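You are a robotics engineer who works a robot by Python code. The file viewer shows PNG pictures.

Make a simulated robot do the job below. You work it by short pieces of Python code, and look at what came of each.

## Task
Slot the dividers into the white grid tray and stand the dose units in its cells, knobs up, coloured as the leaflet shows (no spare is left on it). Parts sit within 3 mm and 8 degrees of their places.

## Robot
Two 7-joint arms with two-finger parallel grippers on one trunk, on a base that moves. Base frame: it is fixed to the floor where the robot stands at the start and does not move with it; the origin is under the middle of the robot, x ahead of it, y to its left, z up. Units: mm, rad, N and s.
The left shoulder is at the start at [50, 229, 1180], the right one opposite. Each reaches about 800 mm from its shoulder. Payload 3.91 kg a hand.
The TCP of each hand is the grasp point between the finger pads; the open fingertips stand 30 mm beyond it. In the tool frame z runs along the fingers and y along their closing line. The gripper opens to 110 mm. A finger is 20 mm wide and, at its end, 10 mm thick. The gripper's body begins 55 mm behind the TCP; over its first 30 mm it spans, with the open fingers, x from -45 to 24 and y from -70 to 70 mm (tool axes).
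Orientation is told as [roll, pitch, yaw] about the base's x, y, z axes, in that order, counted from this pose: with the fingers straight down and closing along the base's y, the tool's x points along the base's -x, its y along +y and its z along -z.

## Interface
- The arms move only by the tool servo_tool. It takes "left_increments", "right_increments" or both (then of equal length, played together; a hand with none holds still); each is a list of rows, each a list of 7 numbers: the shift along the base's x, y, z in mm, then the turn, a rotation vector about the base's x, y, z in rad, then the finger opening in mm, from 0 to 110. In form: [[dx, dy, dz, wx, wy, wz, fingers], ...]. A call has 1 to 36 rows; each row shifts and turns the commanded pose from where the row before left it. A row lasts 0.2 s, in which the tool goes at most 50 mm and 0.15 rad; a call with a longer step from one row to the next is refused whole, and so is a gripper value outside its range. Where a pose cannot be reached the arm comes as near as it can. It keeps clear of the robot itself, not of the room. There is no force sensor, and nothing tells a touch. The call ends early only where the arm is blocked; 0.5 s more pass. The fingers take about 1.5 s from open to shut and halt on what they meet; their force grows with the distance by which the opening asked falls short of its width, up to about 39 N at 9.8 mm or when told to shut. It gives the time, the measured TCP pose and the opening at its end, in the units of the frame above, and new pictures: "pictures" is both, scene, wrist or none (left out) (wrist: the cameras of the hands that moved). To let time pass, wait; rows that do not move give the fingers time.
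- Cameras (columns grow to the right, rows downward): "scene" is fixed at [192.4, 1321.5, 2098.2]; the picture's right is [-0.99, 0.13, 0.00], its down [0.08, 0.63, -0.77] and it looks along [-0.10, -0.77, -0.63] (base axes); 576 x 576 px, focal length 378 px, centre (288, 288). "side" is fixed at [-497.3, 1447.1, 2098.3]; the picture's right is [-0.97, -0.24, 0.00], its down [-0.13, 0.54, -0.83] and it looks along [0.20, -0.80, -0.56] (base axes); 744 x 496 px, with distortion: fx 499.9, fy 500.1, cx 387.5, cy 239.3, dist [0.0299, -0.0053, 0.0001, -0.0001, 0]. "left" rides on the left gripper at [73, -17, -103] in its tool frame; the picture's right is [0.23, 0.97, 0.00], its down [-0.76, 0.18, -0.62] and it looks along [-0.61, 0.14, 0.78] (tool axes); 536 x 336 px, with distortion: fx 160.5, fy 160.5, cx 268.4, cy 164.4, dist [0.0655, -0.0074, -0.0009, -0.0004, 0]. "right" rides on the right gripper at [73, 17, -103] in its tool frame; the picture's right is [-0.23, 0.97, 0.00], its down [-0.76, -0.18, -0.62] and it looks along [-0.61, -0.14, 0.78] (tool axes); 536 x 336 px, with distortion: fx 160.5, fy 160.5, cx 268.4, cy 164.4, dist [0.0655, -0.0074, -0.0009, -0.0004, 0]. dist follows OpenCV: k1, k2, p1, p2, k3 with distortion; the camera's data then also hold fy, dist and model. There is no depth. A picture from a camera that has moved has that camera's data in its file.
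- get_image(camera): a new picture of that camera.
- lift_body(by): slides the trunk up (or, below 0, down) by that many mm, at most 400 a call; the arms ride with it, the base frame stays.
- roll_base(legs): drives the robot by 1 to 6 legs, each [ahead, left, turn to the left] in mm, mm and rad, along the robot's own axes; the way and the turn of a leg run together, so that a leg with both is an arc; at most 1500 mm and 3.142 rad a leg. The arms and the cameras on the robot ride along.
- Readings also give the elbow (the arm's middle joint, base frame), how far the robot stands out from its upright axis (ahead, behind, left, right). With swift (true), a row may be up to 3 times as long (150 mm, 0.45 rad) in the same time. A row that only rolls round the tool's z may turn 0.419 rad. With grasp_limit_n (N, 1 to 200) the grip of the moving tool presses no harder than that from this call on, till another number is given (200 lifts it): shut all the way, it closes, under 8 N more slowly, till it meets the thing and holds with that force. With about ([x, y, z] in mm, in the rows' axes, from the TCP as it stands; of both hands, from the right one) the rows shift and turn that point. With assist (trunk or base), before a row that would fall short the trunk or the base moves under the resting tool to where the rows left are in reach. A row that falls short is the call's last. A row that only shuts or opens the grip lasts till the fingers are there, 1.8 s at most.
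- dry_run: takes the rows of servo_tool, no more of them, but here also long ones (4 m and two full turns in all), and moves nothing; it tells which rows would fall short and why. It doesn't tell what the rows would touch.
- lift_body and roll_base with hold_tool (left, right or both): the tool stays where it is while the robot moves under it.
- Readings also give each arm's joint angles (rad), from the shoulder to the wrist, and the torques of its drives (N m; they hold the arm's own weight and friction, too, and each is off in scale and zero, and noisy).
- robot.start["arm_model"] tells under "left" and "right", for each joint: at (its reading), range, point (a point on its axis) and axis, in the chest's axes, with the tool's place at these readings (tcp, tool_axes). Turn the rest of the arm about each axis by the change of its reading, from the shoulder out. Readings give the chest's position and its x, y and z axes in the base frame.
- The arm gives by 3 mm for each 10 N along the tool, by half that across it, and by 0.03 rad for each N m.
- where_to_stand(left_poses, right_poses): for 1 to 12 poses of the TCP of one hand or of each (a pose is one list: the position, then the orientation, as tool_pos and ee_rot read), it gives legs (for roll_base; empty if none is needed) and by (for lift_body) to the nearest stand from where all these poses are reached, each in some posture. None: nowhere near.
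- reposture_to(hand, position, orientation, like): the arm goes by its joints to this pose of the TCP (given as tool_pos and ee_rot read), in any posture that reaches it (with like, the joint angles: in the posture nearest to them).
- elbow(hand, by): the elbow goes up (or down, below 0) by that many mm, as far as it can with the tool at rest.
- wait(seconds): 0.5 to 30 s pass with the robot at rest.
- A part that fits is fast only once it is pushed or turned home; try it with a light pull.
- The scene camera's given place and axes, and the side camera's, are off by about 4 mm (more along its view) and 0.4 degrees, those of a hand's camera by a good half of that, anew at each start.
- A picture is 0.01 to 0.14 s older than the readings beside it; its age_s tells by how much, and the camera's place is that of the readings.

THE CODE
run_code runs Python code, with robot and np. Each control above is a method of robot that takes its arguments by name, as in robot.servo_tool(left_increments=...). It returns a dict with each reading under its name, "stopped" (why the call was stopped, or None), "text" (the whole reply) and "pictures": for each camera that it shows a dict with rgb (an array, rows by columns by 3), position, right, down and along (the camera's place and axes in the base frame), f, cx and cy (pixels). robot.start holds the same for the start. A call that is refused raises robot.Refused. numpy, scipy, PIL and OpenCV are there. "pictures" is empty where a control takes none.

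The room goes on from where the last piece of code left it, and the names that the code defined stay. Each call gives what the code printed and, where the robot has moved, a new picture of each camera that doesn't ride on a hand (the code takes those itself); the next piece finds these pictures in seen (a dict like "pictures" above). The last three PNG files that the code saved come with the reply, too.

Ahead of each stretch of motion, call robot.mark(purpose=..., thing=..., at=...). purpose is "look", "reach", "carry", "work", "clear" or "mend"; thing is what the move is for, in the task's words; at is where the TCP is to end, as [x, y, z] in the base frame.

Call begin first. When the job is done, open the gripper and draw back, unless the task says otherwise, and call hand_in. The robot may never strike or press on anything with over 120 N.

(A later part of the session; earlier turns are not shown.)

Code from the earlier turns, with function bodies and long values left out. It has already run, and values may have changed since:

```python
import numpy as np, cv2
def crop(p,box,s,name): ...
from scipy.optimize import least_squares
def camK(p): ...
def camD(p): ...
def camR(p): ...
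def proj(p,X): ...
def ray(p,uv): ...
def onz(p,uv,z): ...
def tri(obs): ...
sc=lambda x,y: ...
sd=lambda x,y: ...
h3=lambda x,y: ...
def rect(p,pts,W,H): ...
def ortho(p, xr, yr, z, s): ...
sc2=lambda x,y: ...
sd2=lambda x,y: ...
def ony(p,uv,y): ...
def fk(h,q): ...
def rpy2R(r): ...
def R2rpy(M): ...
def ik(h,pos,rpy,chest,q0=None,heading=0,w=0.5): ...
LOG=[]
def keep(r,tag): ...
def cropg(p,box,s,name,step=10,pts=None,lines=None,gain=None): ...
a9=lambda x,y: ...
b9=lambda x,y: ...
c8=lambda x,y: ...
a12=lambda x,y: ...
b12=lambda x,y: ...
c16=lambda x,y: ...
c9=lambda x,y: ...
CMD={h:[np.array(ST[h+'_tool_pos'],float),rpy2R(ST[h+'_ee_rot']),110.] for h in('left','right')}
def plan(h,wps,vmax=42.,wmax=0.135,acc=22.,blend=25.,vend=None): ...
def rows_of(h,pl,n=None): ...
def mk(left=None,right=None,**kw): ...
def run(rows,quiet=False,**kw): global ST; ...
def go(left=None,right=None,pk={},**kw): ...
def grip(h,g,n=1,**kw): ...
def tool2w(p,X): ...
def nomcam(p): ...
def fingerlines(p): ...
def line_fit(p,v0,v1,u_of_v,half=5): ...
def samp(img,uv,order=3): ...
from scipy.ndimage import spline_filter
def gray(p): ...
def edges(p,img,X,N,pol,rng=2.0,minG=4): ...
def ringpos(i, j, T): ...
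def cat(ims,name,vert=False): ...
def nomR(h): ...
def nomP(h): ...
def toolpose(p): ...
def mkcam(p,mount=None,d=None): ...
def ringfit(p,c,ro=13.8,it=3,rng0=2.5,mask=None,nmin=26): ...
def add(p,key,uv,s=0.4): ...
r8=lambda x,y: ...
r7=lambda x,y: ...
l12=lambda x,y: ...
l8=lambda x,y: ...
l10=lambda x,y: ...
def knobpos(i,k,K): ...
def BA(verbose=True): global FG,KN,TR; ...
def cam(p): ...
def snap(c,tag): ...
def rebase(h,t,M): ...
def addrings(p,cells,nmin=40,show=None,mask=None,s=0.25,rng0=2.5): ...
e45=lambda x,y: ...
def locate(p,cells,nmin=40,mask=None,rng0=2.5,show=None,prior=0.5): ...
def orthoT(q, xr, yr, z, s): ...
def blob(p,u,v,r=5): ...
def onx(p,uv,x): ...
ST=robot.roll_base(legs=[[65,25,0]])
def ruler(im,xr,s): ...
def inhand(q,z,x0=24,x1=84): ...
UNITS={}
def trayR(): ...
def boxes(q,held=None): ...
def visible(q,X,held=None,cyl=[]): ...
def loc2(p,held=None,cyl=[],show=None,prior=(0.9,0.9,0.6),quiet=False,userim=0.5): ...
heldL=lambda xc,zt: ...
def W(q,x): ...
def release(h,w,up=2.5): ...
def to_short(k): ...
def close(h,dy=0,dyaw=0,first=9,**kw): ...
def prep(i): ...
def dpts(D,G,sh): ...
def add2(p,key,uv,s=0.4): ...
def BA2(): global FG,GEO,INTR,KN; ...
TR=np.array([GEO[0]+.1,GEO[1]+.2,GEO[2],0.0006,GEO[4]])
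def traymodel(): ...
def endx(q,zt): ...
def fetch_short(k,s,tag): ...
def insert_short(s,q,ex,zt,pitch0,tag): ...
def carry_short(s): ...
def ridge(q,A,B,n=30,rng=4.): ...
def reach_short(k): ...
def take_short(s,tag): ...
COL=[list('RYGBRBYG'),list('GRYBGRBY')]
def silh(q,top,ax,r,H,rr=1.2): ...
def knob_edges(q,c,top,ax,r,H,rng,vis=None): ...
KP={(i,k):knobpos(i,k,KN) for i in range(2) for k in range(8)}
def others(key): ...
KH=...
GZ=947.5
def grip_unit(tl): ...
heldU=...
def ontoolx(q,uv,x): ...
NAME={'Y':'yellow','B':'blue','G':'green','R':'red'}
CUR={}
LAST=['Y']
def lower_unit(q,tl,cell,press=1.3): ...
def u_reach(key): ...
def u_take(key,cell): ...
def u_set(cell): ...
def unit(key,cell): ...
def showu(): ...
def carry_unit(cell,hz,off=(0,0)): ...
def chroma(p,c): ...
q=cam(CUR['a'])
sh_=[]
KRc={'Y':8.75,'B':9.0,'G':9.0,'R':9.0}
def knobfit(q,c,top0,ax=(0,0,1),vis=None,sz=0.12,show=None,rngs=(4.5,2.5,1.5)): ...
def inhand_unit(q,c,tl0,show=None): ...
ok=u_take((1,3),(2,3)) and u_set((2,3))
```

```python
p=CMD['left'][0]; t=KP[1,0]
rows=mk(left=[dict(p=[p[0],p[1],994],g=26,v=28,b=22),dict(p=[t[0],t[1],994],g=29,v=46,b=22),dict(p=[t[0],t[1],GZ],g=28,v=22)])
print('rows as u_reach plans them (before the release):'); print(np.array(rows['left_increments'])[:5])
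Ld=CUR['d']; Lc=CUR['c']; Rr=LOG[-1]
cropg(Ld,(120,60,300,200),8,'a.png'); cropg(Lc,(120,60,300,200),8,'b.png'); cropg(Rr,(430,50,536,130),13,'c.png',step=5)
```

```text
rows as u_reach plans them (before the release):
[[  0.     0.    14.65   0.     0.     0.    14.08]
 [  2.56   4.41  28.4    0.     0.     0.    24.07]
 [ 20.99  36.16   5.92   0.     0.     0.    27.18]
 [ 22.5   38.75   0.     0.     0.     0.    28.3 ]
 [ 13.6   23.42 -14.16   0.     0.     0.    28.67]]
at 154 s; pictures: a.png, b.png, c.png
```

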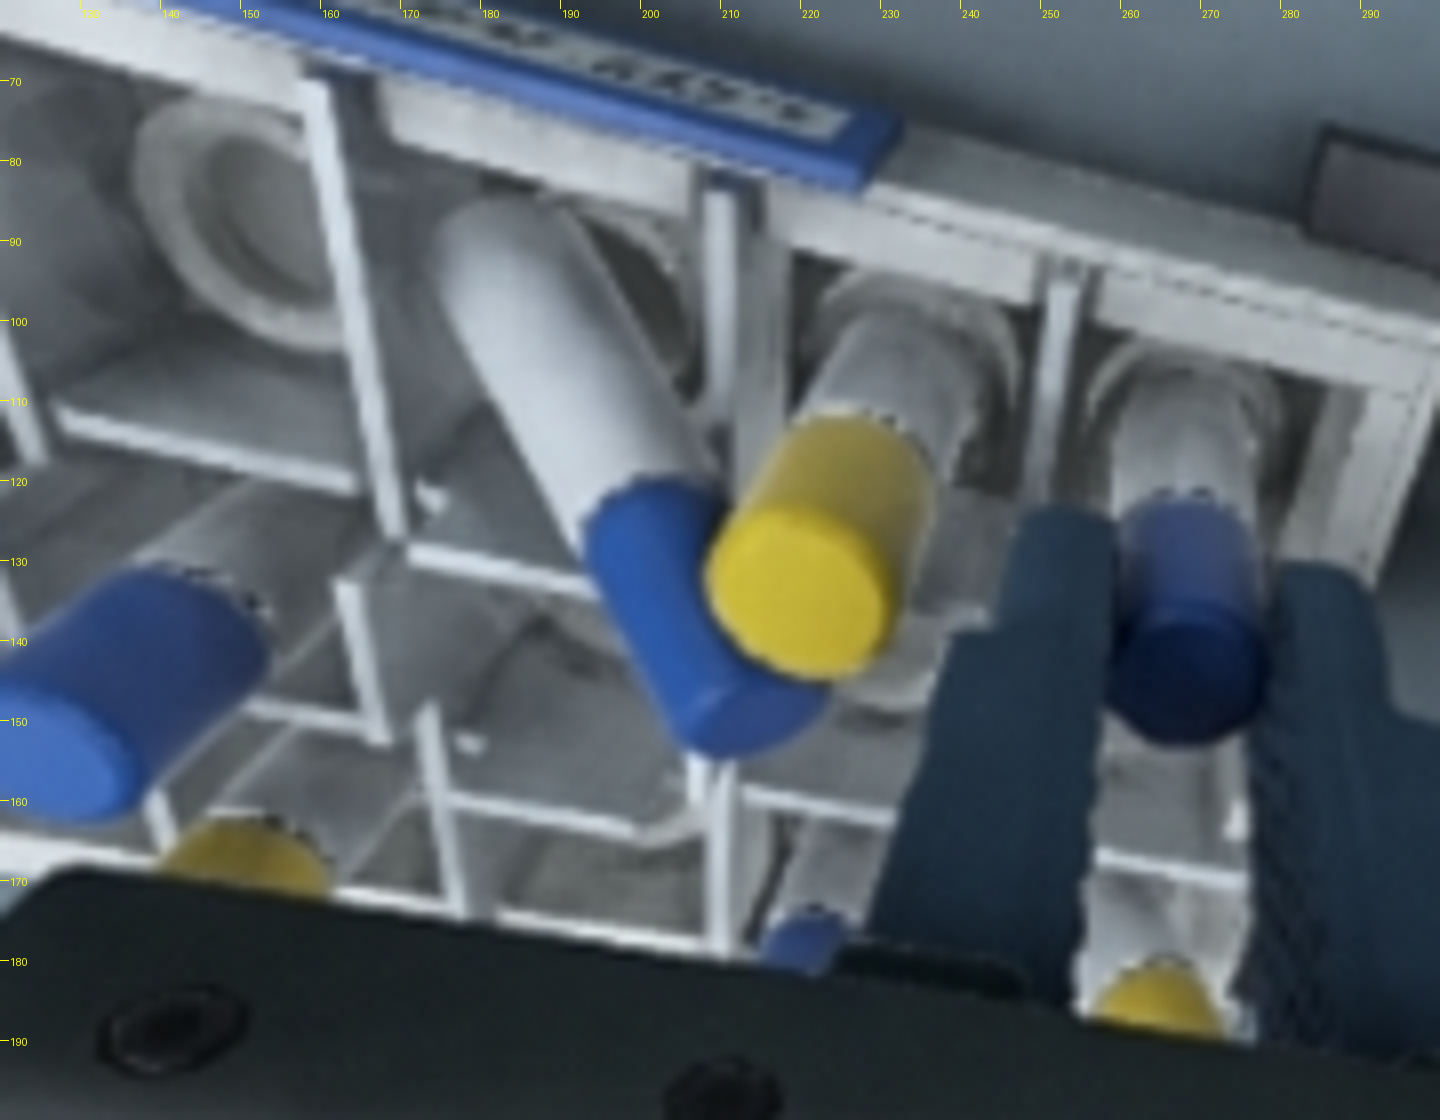

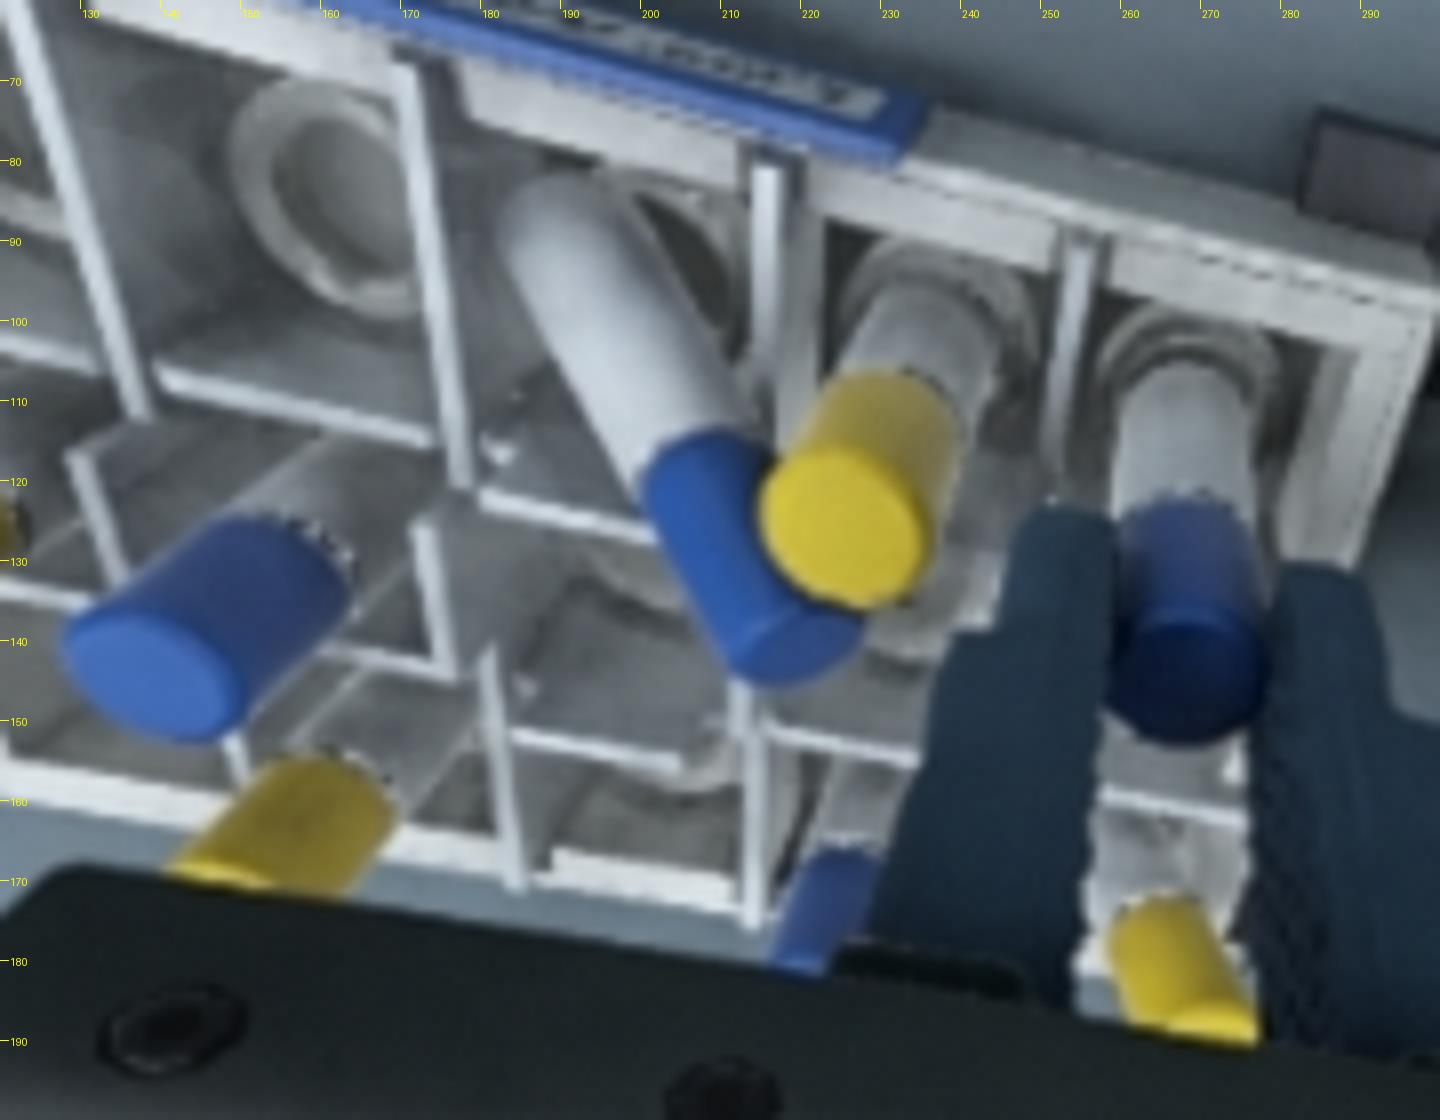

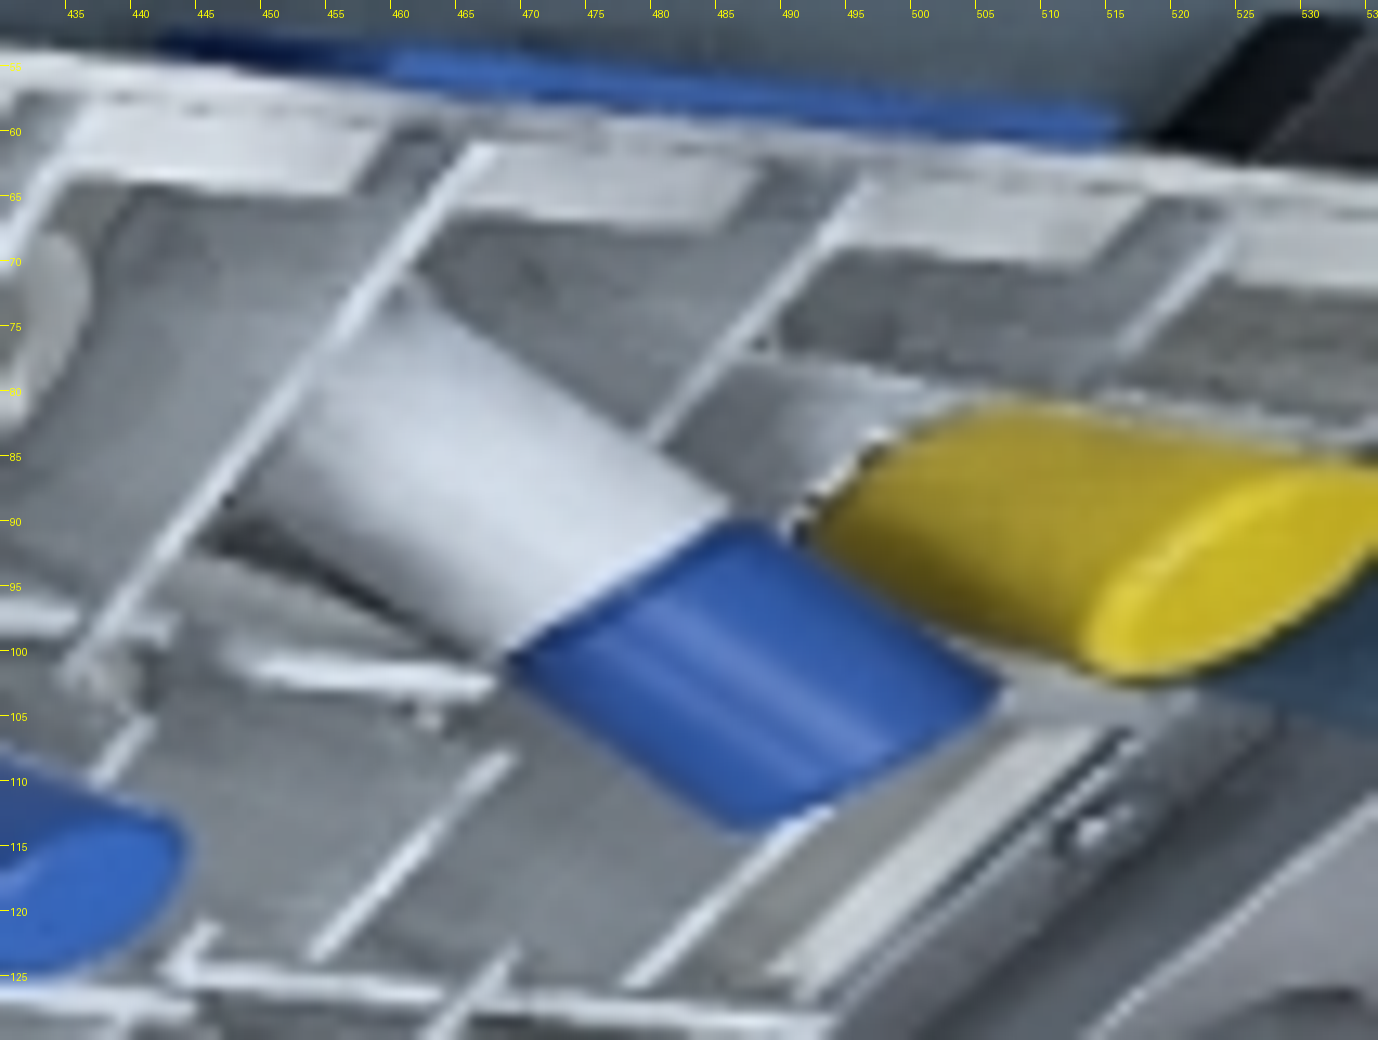

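```python
del UNITS[(0,0)]
qR=loc2(Rr); qLc=cam(Lc); qLd=cam(Ld)
top0,res=tri([(qLc,(220,140.6)),(qLd,(214.6,149)),(qR,(497,108.5))]); print(top0,res)
def axis(a): v=np.array([a[0],a[1],1.]); return v/np.linalg.norm(v)
def bodylines(q,top,ax,r=9.5,hs=np.linspace(29,58,8)):
    o=q['position']-top; e1=o-ax*(o@ax); D=np.linalg.norm(e1); e1/=D; e2=np.cross(ax,e1); ph=np.arccos(r/D)
    N=np.array([np.cos(ph)*e1+s*np.sin(ph)*e2 for s in(-1,1) for h in hs]); X=np.array([top-h*ax for s in(-1,1) for h in hs])+r*N; return X,N
b0=tri([(qLc,(120+570/8,60+235/8)),(qLd,(120+505/8,60+262/8))])[0]; print('b0',b0)
# axis from the two planes of the body's centre lines
def plane(q,a,b): d=ray(q,[a,b]); return np.cross(d[0],d[1])
n1=plane(qLd,(120+505/8,60+262/8),(214.6,149)); n2=plane(qR,(430+310/13,50+385/13),(497,108.5)); ax=np.cross(n1,n2); ax*=np.sign(ax[2])/np.linalg.norm(ax); print(ax)
x=np.r_[top0,ax[:2]/ax[2]]
for rng in (3,2,1.3):
    E_=[]
    for q,held in((qLc,heldU),(qLd,heldU),(qR,None)):
        ax=axis(x[3:]); a,n,ok,K=knob_edges(q,'B',x[:3],ax,9.0,KH,rng,vis=lambda X:visible(q,X,held))
        X,N=bodylines(q,x[:3],ax); b,_,g,okb=edges(q,q['g'],X,N,-1,rng=rng+.5,minG=10); okb&=visible(q,X)
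        t2=proj(q,X+.1*ax)-proj(q,X); t2/=np.linalg.norm(t2,axis=1)[:,None]
        E_.append((q,a,n,ok,b,np.c_[-t2[:,1],t2[:,0]],okb))
    def f(x):
        o=[]
        for q,a,n,ok,b,nb,okb in E_:
            o+=[((proj(q,silh(q,x[:3],axis(x[3:]),9.0,KH)[0])-a)*n).sum(1)[ok],((proj(q,bodylines(q,x[:3],axis(x[3:]))[0])-b)*nb).sum(1)[okb]]
        return np.concatenate(o)/.4
    r=least_squares(f,x,loss='soft_l1'); x=r.x; print(x[:3],axis(x[3:]),np.median(np.abs(r.fun))*.4,len(r.fun))
STOP,SAX=x[:3].copy(),axis(x[3:]); print('tilt',np.degrees(np.arccos(SAX[2])),'azim',np.degrees(np.arctan2(SAX[1],SAX[0])),'bottom',STOP-69*SAX,'ring',ringpos(0,2,TR))
def cyl_lines(q,top,ax):
    e1=np.cross(ax,[1,0,0]);e1/=np.linalg.norm(e1);e2=np.cross(ax,e1); th=np.linspace(0,2*np.pi,30)
    return [proj(q,top-h*ax+r_*(np.outer(np.cos(th),e1)+np.outer(np.sin(th),e2))) for h,r_ in((0,8.5),(26,9.),(68,9.5))]
cat([cropg(qLd,(165,75,235,165),11,None,lines=cyl_lines(qLd,STOP,SAX)),cropg(qR,(430,50,520,140),11,None,lines=cyl_lines(qR,STOP,SAX))],'a.png')
def check_units(q,held=None,show=None):
    for cell,c in list(UNITS.items()):
        t0=np.r_[ringpos(*cell,TR)[:2],933.4]; cz=(t0-q['position'])@camR(q).T
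        if cz[2]<20 or np.hypot(*cz[:2])>2*cz[2]: continue
        del UNITS[cell]; top,n,e=knobfit(q,c,t0,vis=lambda X:visible(q,X,held),show=show); UNITS[cell]=c
        if top is not None and n>14: print(cell,c,(top-t0)[:2],n,round(e,2))
check_units(qR); print(); check_units(qLd,heldU)
```

```text
loc right chk n 391 90 d [ 0.52 -0.1  -0.61 -0.04 -0.05 -0.01] medabs 0.17 tcp [ 743.67 -373.64 1048.3 ] [ -2.03  -1.37 352.18]
[718.16 -78.94 926.7 ] [array([ 0. , -0.1]), array([-0. ,  0.1]), array([-0.,  0.])]
b0 [ 690.52 -116.76  888.01]
[0.37 0.62 0.7 ]
[718.27 -78.44 926.66] [0.36 0.61 0.71] 0.14886501374113012 142
[718.28 -78.42 926.72] [0.36 0.61 0.71] 0.15115837183172595 136
[718.33 -78.46 926.62] [0.36 0.61 0.71] 0.11923190778207854 130
tilt 44.987627042030965 azim 59.36229522652068 bottom [ 693.47 -120.43  877.82] ring [ 698.65 -110.75  875.36]
(2, 1) Y [0.78 0.62] 54 0.1
(1, 0) Y [0.21 0.81] 54 0.1
(0, 3) Y [0.11 0.38] 38 0.09
(2, 3) B [0.14 0.01] 31 0.2
(1, 1) B [0.1  0.26] 47 0.15

(1, 0) Y [ 0.22 -0.48] 29 0.13
(0, 3) Y [ 0.47 -0.82] 38 0.2
(1, 1) B [ 0.7 -0.6] 26 0.3
at 154 s; pictures: a.png
```

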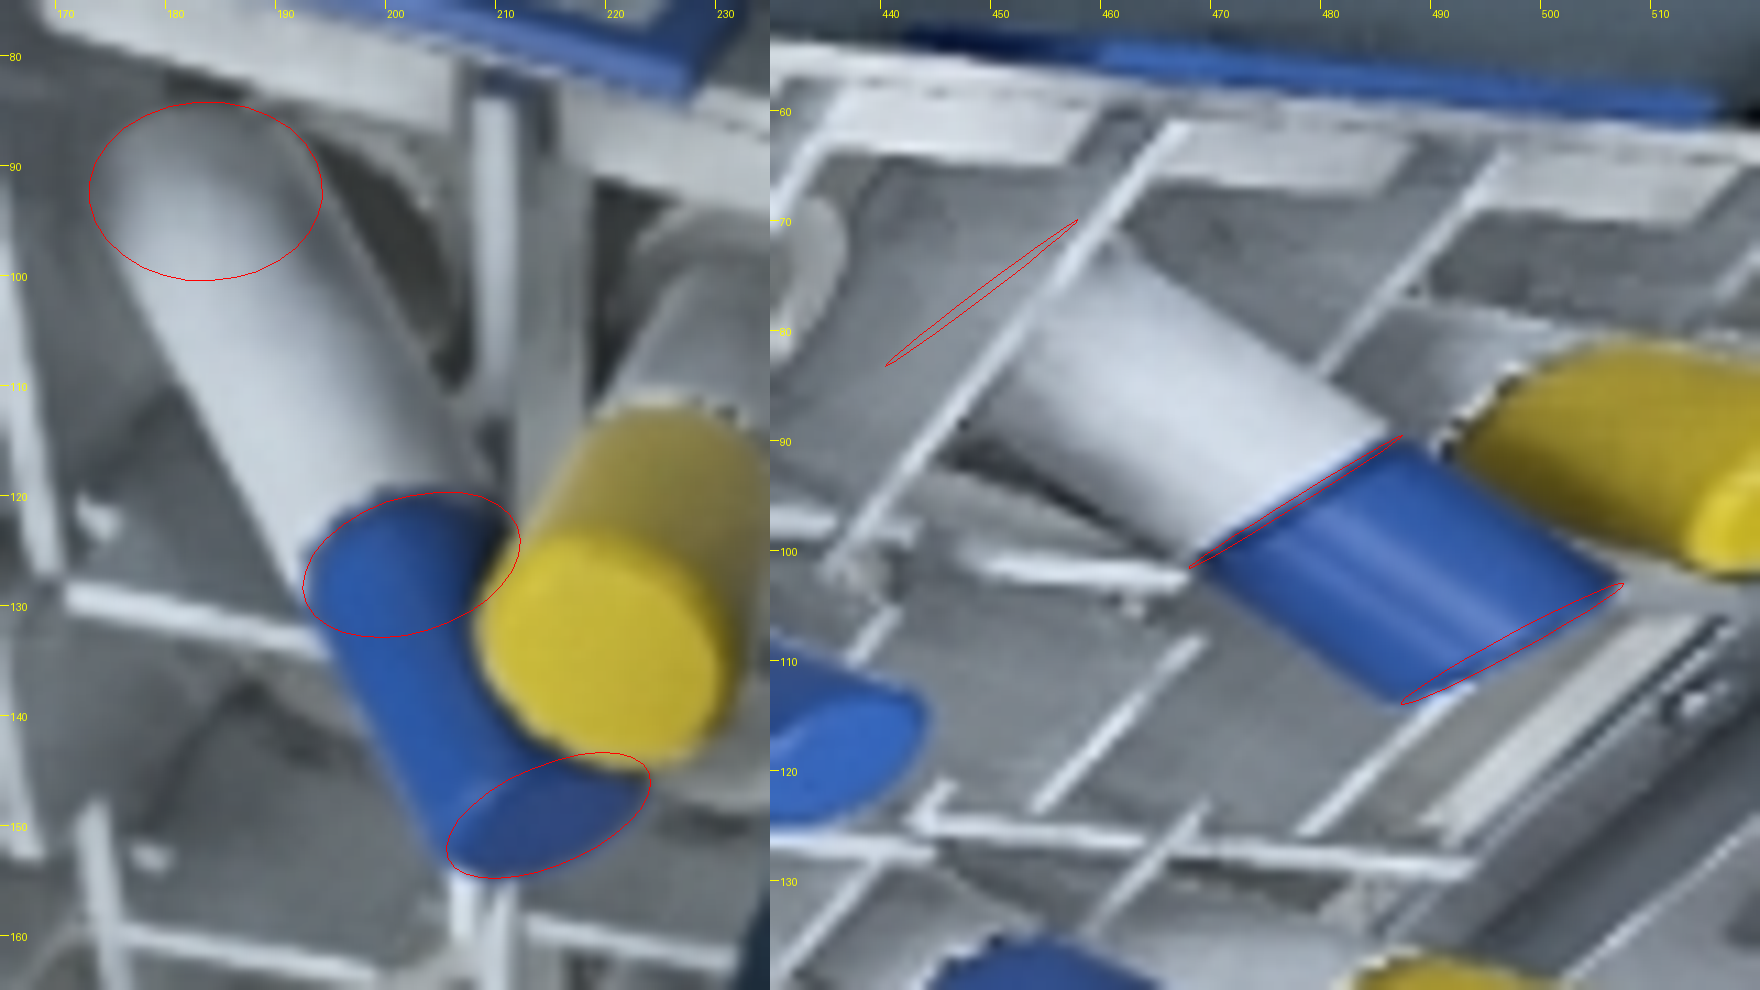

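```python
nS=np.array([SAX[1],-SAX[0],0]); nS/=np.linalg.norm(nS)
MS=np.c_[-nS,np.cross(SAX,nS),-SAX]; rpyS=R2rpy(MS); print(rpyS,np.linalg.det(MS))
G0=STOP+15*SAX+3*nS
def let_go():
    p=CMD['left'][0]; robot.mark(purpose='clear',thing=NAME[LAST[0]]+' dose unit',at=[p[0],p[1],995]); run({'left_increments':[[0,0,0,0,0,0,27.]]},quiet=True)
    return ST['left_grip_width']>24
def plan_open(wps):
    g=CMD['left'][2]; CMD['left'][2]=27.; rows=mk(left=wps); CMD['left'][2]=g
    assert all(abs(r_[6]-27)<1e-6 for r_ in rows['left_increments']); return rows
p=CMD['left'][0]
wp=[dict(p=[p[0],p[1],1000],v=28,b=18),dict(p=G0+88*SAX,rpy=rpyS,b=18),dict(p=G0+40*SAX,v=20)]
rows=plan_open(wp); d=robot.dry_run(**rows)['text']; print(len(rows['left_increments']),d)
full=plan_open(wp+[dict(p=G0,b=0),dict(p=G0+[0,0,80],b=0),dict(p=[*ringpos(0,0,TR)[:2],1040],rpy=[0,0,0])]); print(len(full['left_increments']),robot.dry_run(**full)['text'] if len(full['left_increments'])<=36 else '')
print(ik('left',G0,rpyS,np.array(ST['chest position']),q0=ST['left_joint angles']))
if 'every row' in d and let_go():
    robot.mark(purpose='mend',thing='blue dose unit',at=list(map(float,G0))); run(rows)
    Lm=snap('left','m0'); Rm=snap('right','m0'); q=loc2(Lm,cyl=others(None)); qR=loc2(Rm)
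    cropg(q,(130,20,400,200),5.5,'a.png',step=20,lines=cyl_lines(q,STOP,SAX)); cropg(qR,(340,40,536,200),7,'b.png',step=20,lines=cyl_lines(qR,STOP,SAX))
```

```text
[-0.79  0.   -0.53] 1.0
12 every row is in reach
23 every row is in reach
(array([ 1.33,  0.55, -1.65,  1.87, -1.17,  0.93, -2.6 ]), np.float64(0.0027638078646071646), array([ 708.44,  329.32, 1114.92]))
left t 157.8 n 12 tcp [741.4, -45.2, 966.4] [-0.786, 0.002, -0.538] err [0.68 1.34 0.88] [ 0.32  2.14 -3.27] w 27.3 q [1.45, 0.62, -1.681, 1.873, -1.026, 0.967, -2.679] elb [704.0, 347.9, 1148.6] chest [392.5, -46.6, 1180.1]
loc left m0 n 320 88 d [ 1.07 -0.94  0.33  0.01 -0.07 -0.19] medabs 0.16 tcp [742.52 -46.85 966.59] [-784.76    0.97 -538.44]
loc right m0 n 389 90 d [ 0.5  -0.1  -0.58 -0.06 -0.04  0.02] medabs 0.17 tcp [ 743.75 -373.84 1048.23] [ -1.94  -1.38 352.18]
at 158 s; pictures: scene, side, a.png, b.png
```

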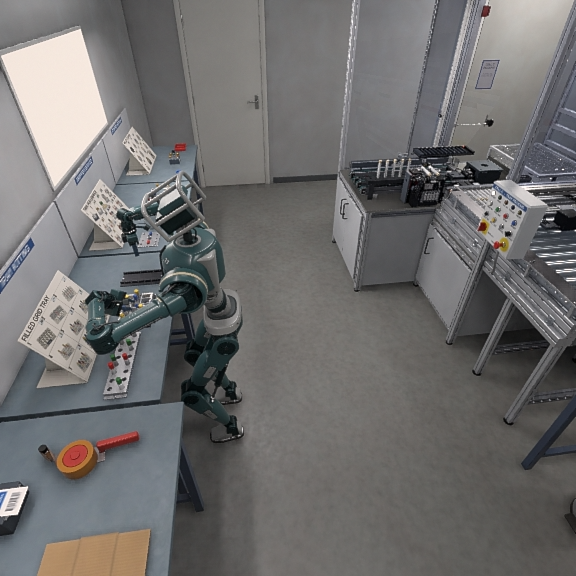

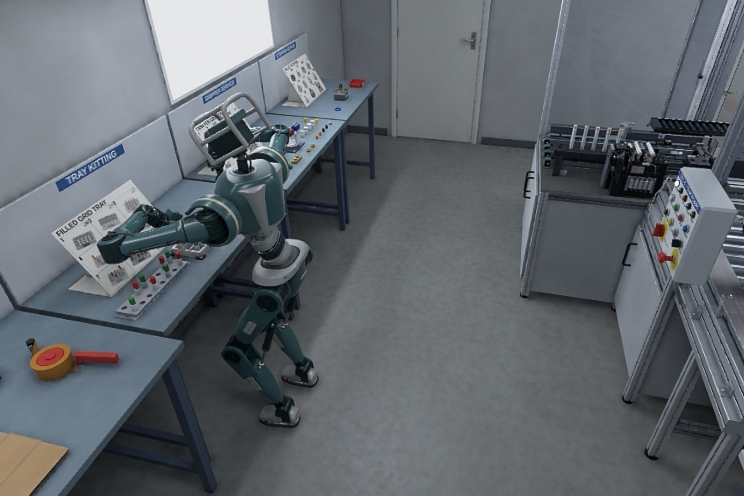

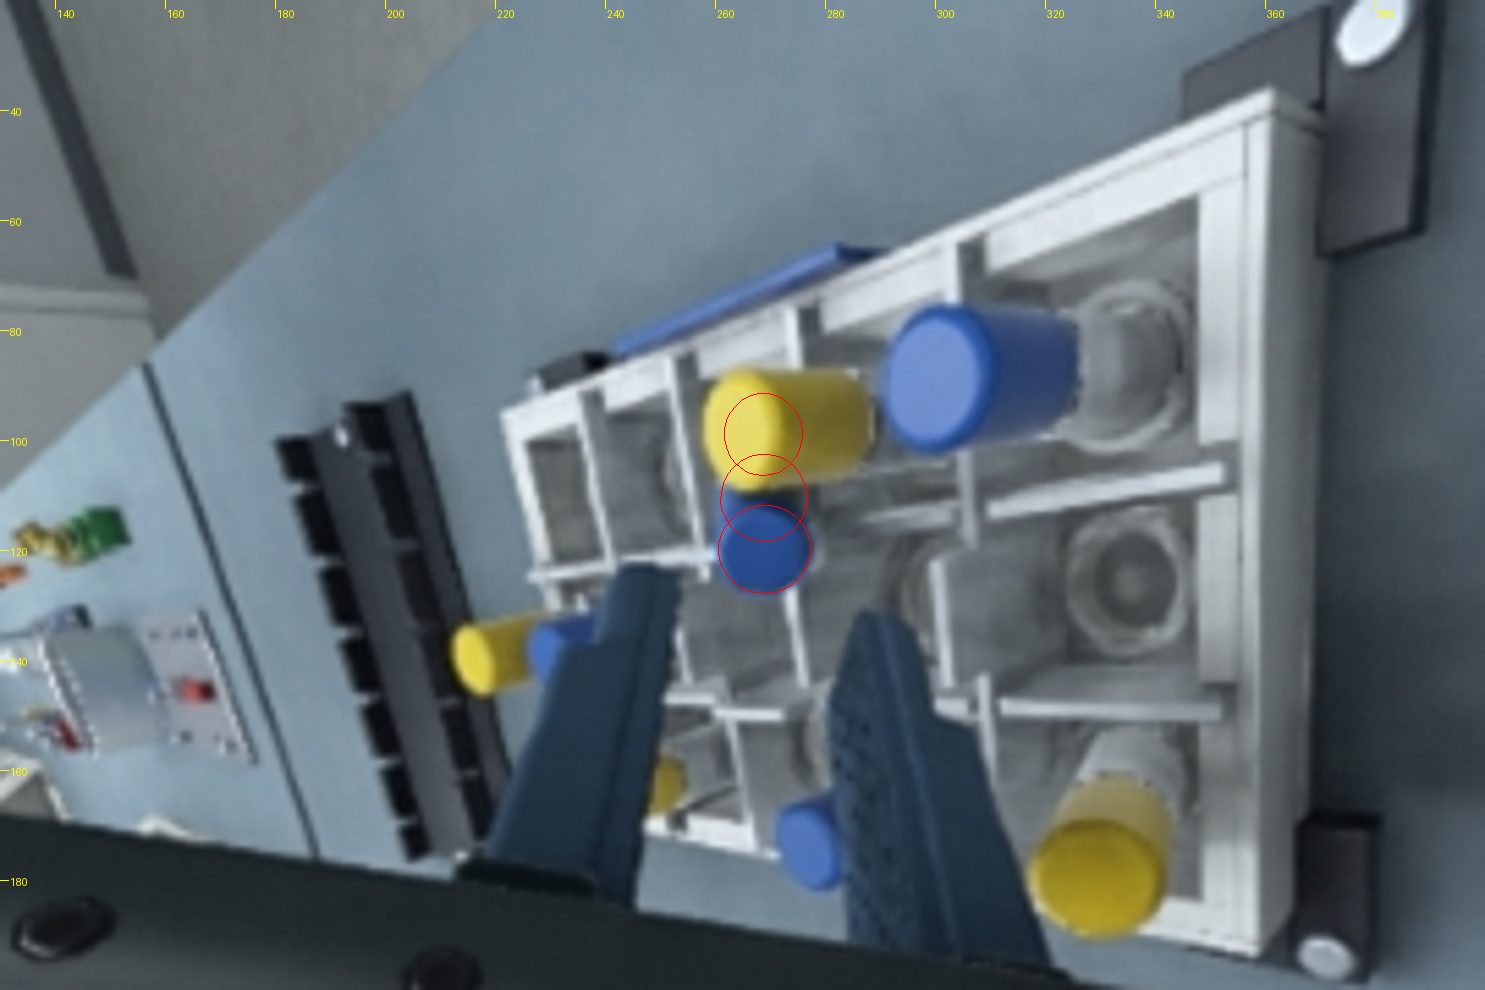

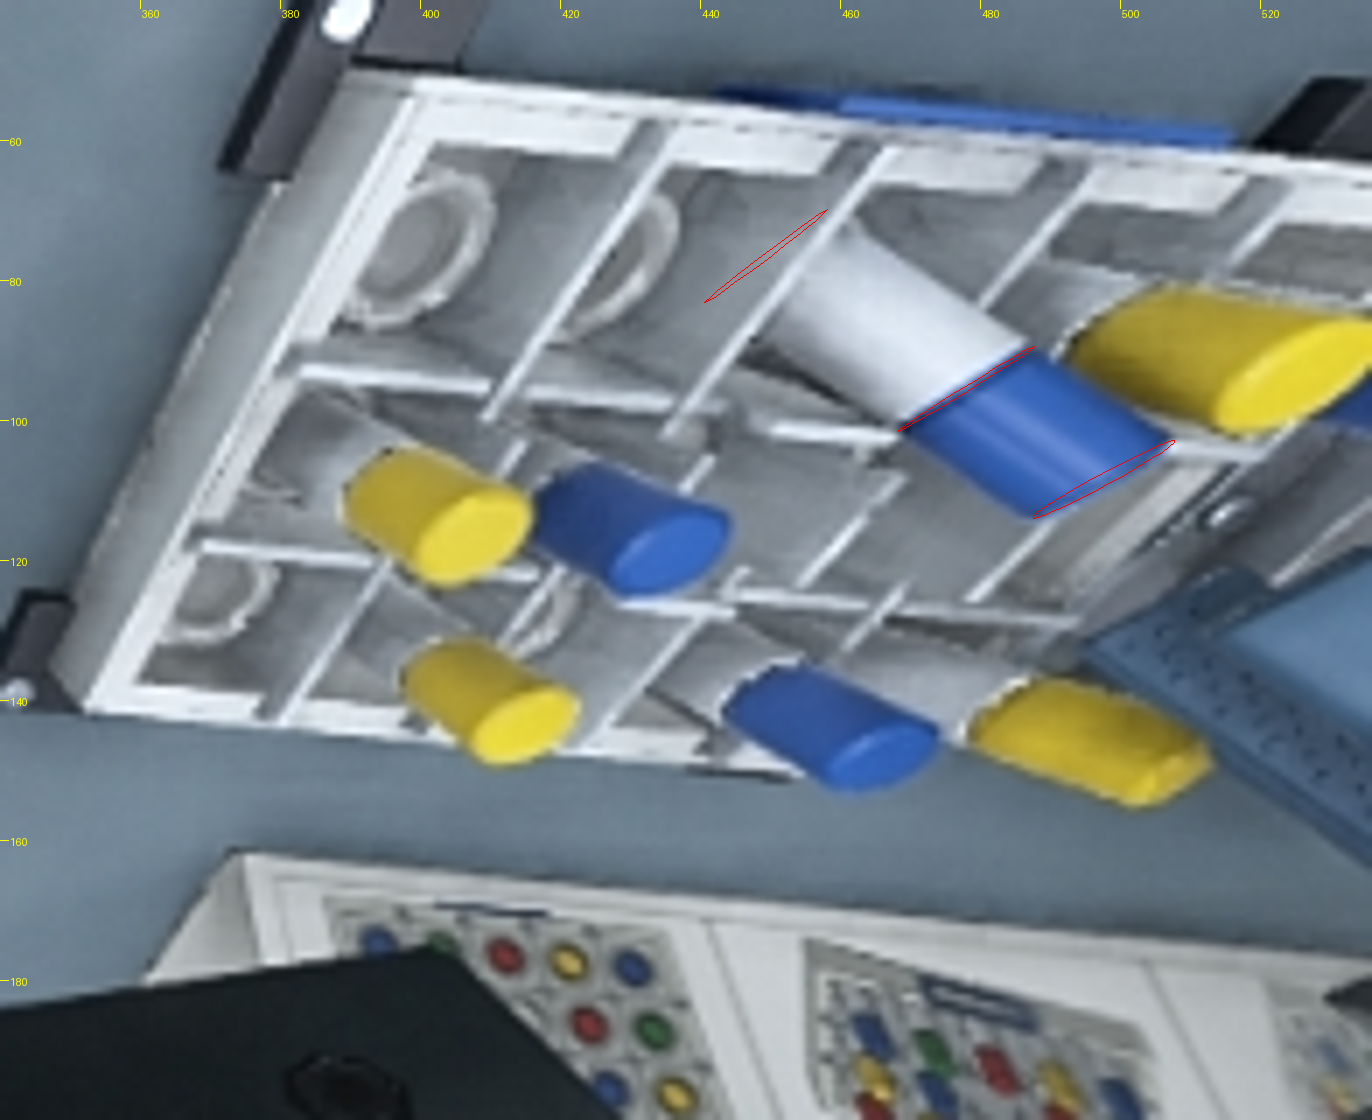

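```python
tl=(STOP-q['tcp'])@q['M']; print('knob in tool',tl)
dl=q['M']@(tl-[2.8,0,15]); lat=q['M']@np.r_[(tl-[2.8,0,15])[:2],0]*0.8; axl=q['M']@[0,0,tl[2]-15]
run({'left_increments':[[*map(float,lat*a+axl*b),0,0,0,27] for a,b in((.7,.2),(.3,.32),(0,.3),(0,.18))]})
Lm=snap('left','m1'); Rm=snap('right','m1'); q=loc2(Lm,cyl=others(None)); print('knob in tool',(STOP-q['tcp'])@q['M'],SAX@q['M'])
cropg(q,(190,50,350,200),8,'a.png',step=20,lines=cyl_lines(q,STOP,SAX)); cropg(Rm,(430,50,536,160),10,'b.png',step=20,lines=cyl_lines(qR,STOP,SAX))
```

```text
knob in tool [ 4.52  0.27 56.23]
left t 158.8 n 4 tcp [725.1, -68.3, 936.9] [-0.786, 0.003, -0.538] err [0.45 2.4  0.71] [ 0.83  3.   -3.27] w 27.3 q [1.4, 0.555, -1.724, 1.878, -1.107, 0.88, -2.63] elb [715.7, 330.1, 1131.9] chest [392.5, -46.5, 1180.1]
loc left m1 n 251 44 d [ 0.42 -0.83 -0.08  0.03 -0.01 -0.16] medabs 0.21 tcp [725.32 -69.72 937.77] [-784.76    1.16 -537.17]
knob in tool [ 1.52  0.04 15.73] [ 0.  0. -1.]
at 159 s; pictures: scene, side, a.png, b.png
```

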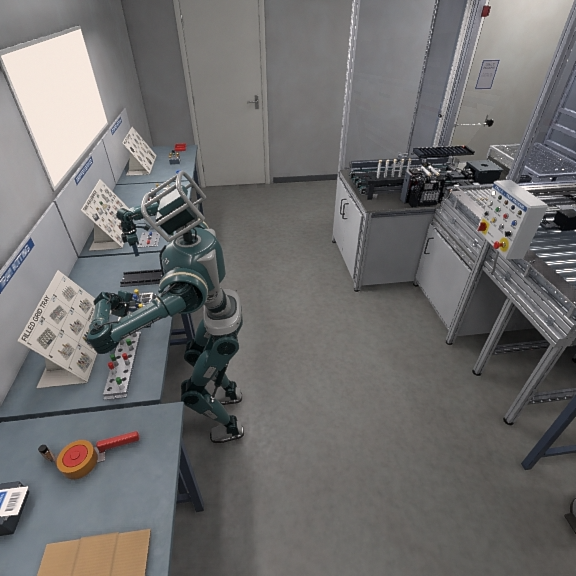

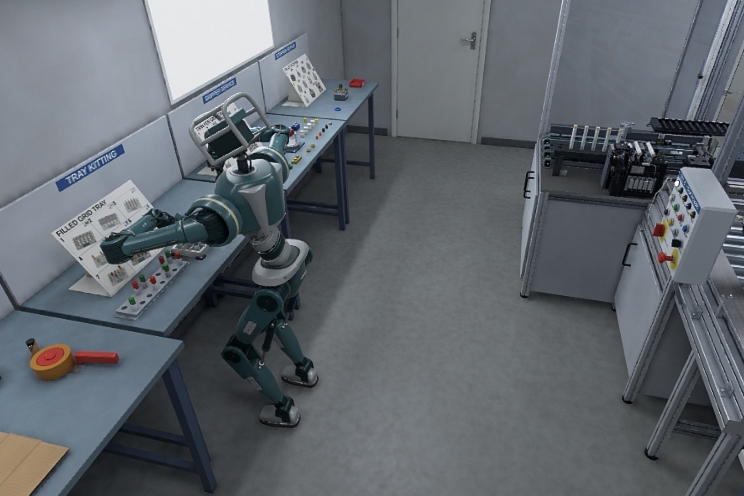

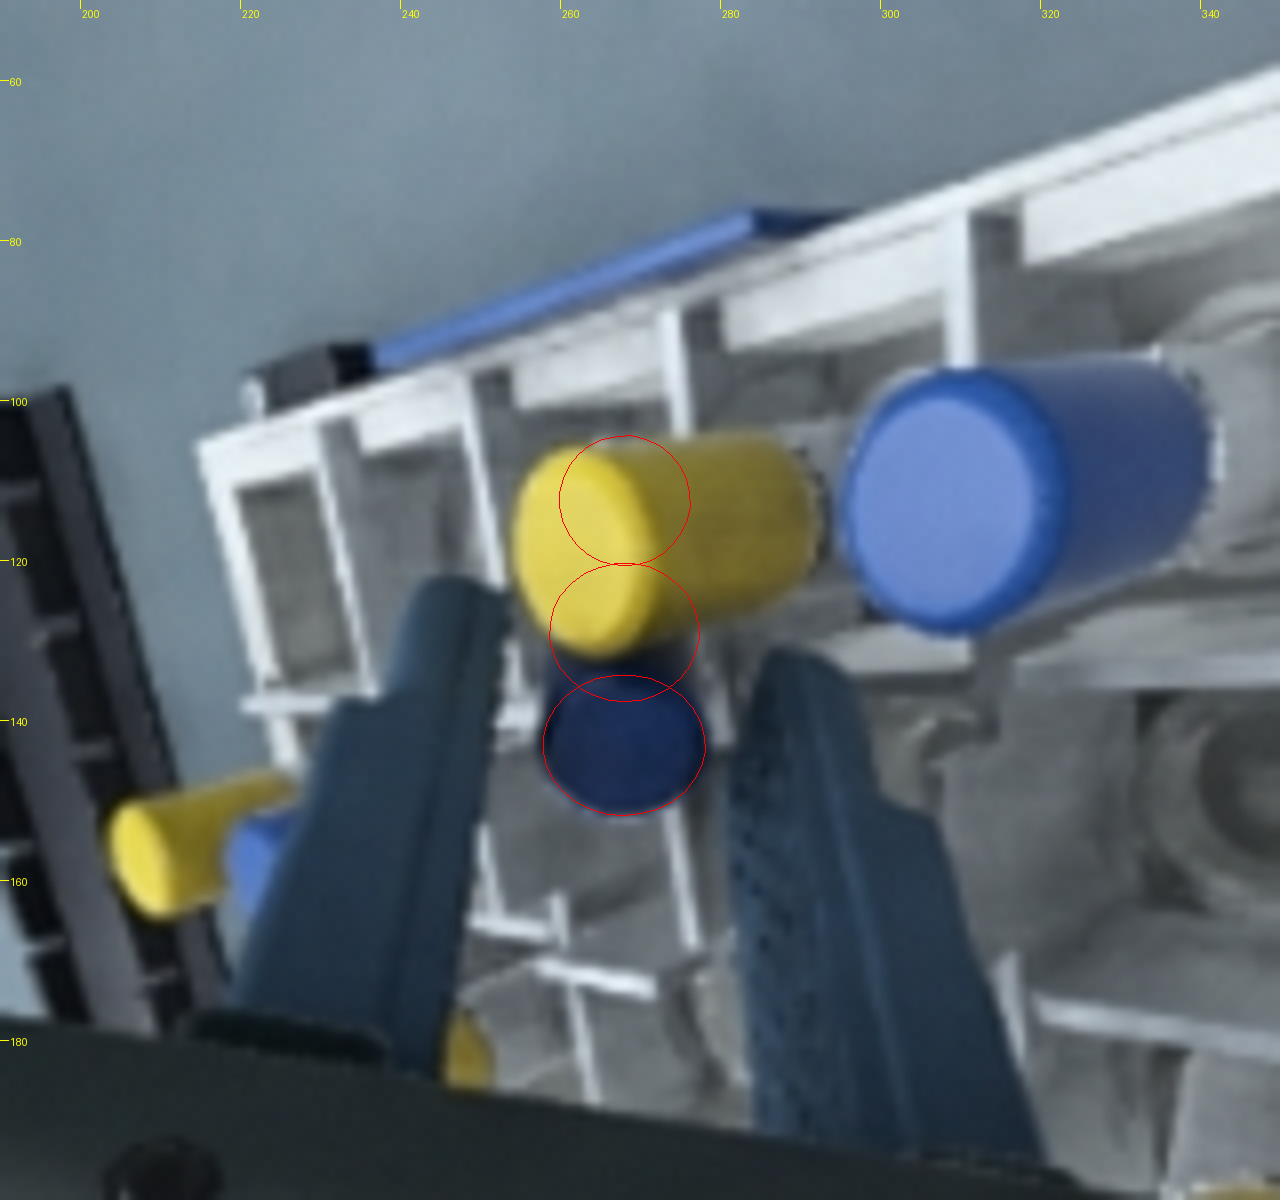

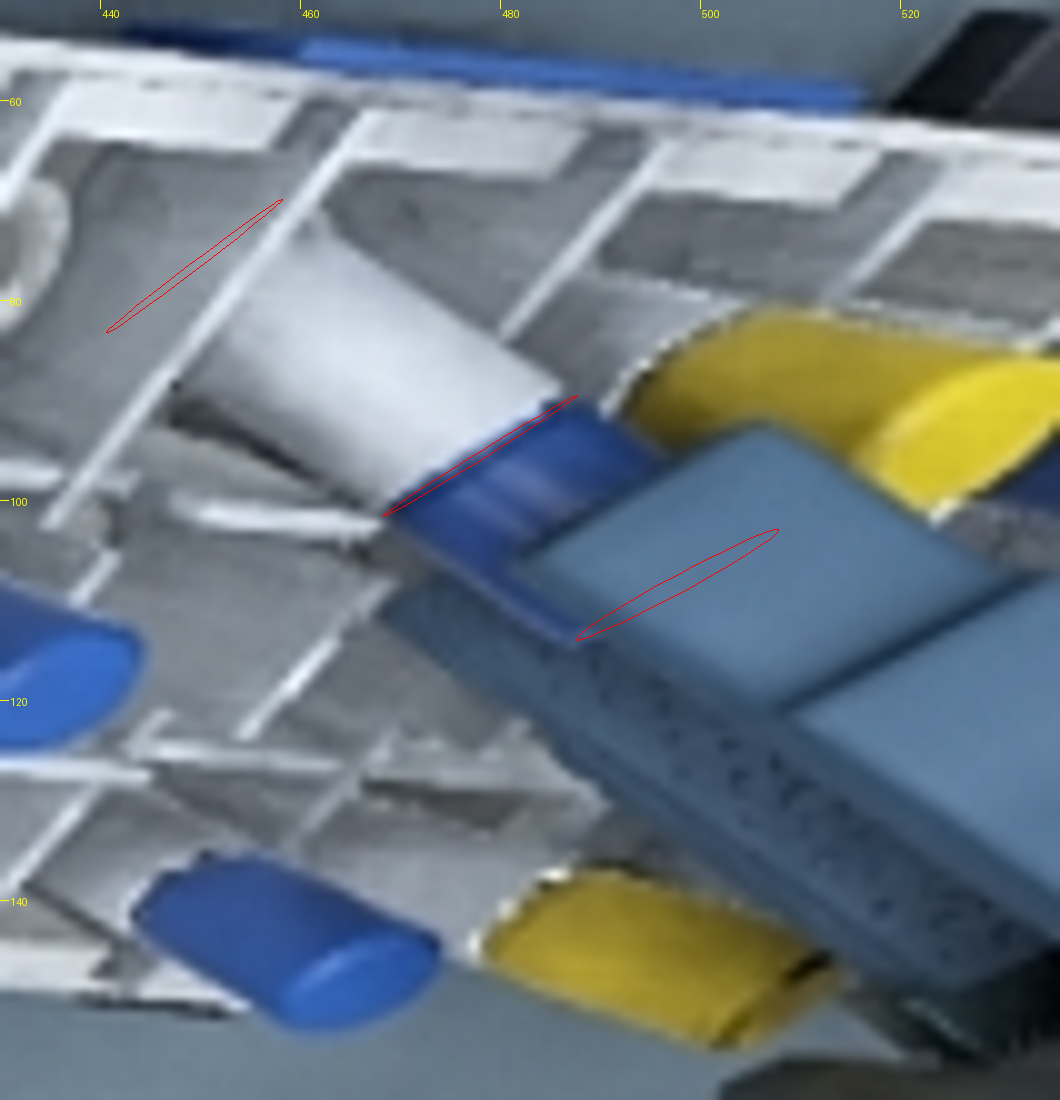

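```python
robot.mark(purpose='mend',thing='blue dose unit',at=[*map(float,ringpos(0,0,TR)[:2]),949])
run({'left_increments':[[0,0,0,0,0,0,9]]})
if 15<ST['left_grip_width']<18.5:
    p=CMD['left'][0]; uS=np.array([SAX[0],SAX[1],0])/np.hypot(*SAX[:2]); t=ringpos(0,0,TR)[:2]+[1.2,0.2]
    rows=mk(left=[dict(p=p+uS*3+[0,0,20],v=10,b=5),dict(p=p+uS*6+nS*3+[0,0,85],v=26,b=15),dict(p=[t[0],t[1],1040],rpy=[0,0,0],v=40,b=22),dict(p=[t[0],t[1],968],v=26)])
    d=robot.dry_run(**rows)['text'];print(d)
    if 'every row' in d:
        run(rows); Lc=snap('left','m2'); Rm=snap('right','m2'); qc=loc2(Lc,held=heldU,cyl=others(None)); qR=loc2(Rm); tl=inhand_unit(qc,'B',[1.6,0,15.7]); print(tl)
        top=W(qc,tl); ax=-qc['M'][:,2]
        cat([cropg(qc,(240,90,300,160),13,None,lines=cyl_lines(qc,top,ax)),cropg(qR,(380,50,450,120),13,None,lines=cyl_lines(qR,top,ax))],'a.png'); cropg(qR,(340,40,536,200),7,'b.png',step=20)
```

```text
left t 159.6 n 1 tcp [725.2, -68.2, 937.1] [-0.784, 0.0, -0.535] err [0.55 2.5  0.91] [ 1.02 -0.6  -0.27] w 17.5 q [1.4, 0.555, -1.723, 1.878, -1.107, 0.88, -2.63] elb [713.7, 333.8, 1130.2] chest [392.4, -46.5, 1180.1]
every row is in reach
left t 163.1 n 15 tcp [702.0, -186.3, 968.2] [-0.002, 0.0, 0.002] err [ 1.89 -0.02  0.2 ] [-2. -0.  2.] w 17.5 q [1.965, -0.255, -1.948, 1.616, -1.166, 1.105, -1.442] elb [718.2, 84.6, 1287.8] chest [391.7, -45.7, 1179.9]
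loc left m2 n 255 66 d [-0.08  0.04  0.51  0.05 -0.01 -0.09] medabs 0.15 tcp [ 701.53 -186.36  969.23] [-2.32  0.35  2.05]
loc right m2 n 334 66 d [ 0.53 -0.12 -0.44 -0.05 -0.02  0.03] medabs 0.18 tcp [ 743.68 -373.66 1048.48] [ -2.01  -1.42 352.21]
[ 1.6   0.21 15.71]
at 163 s; pictures: scene, side, a.png, b.png
```

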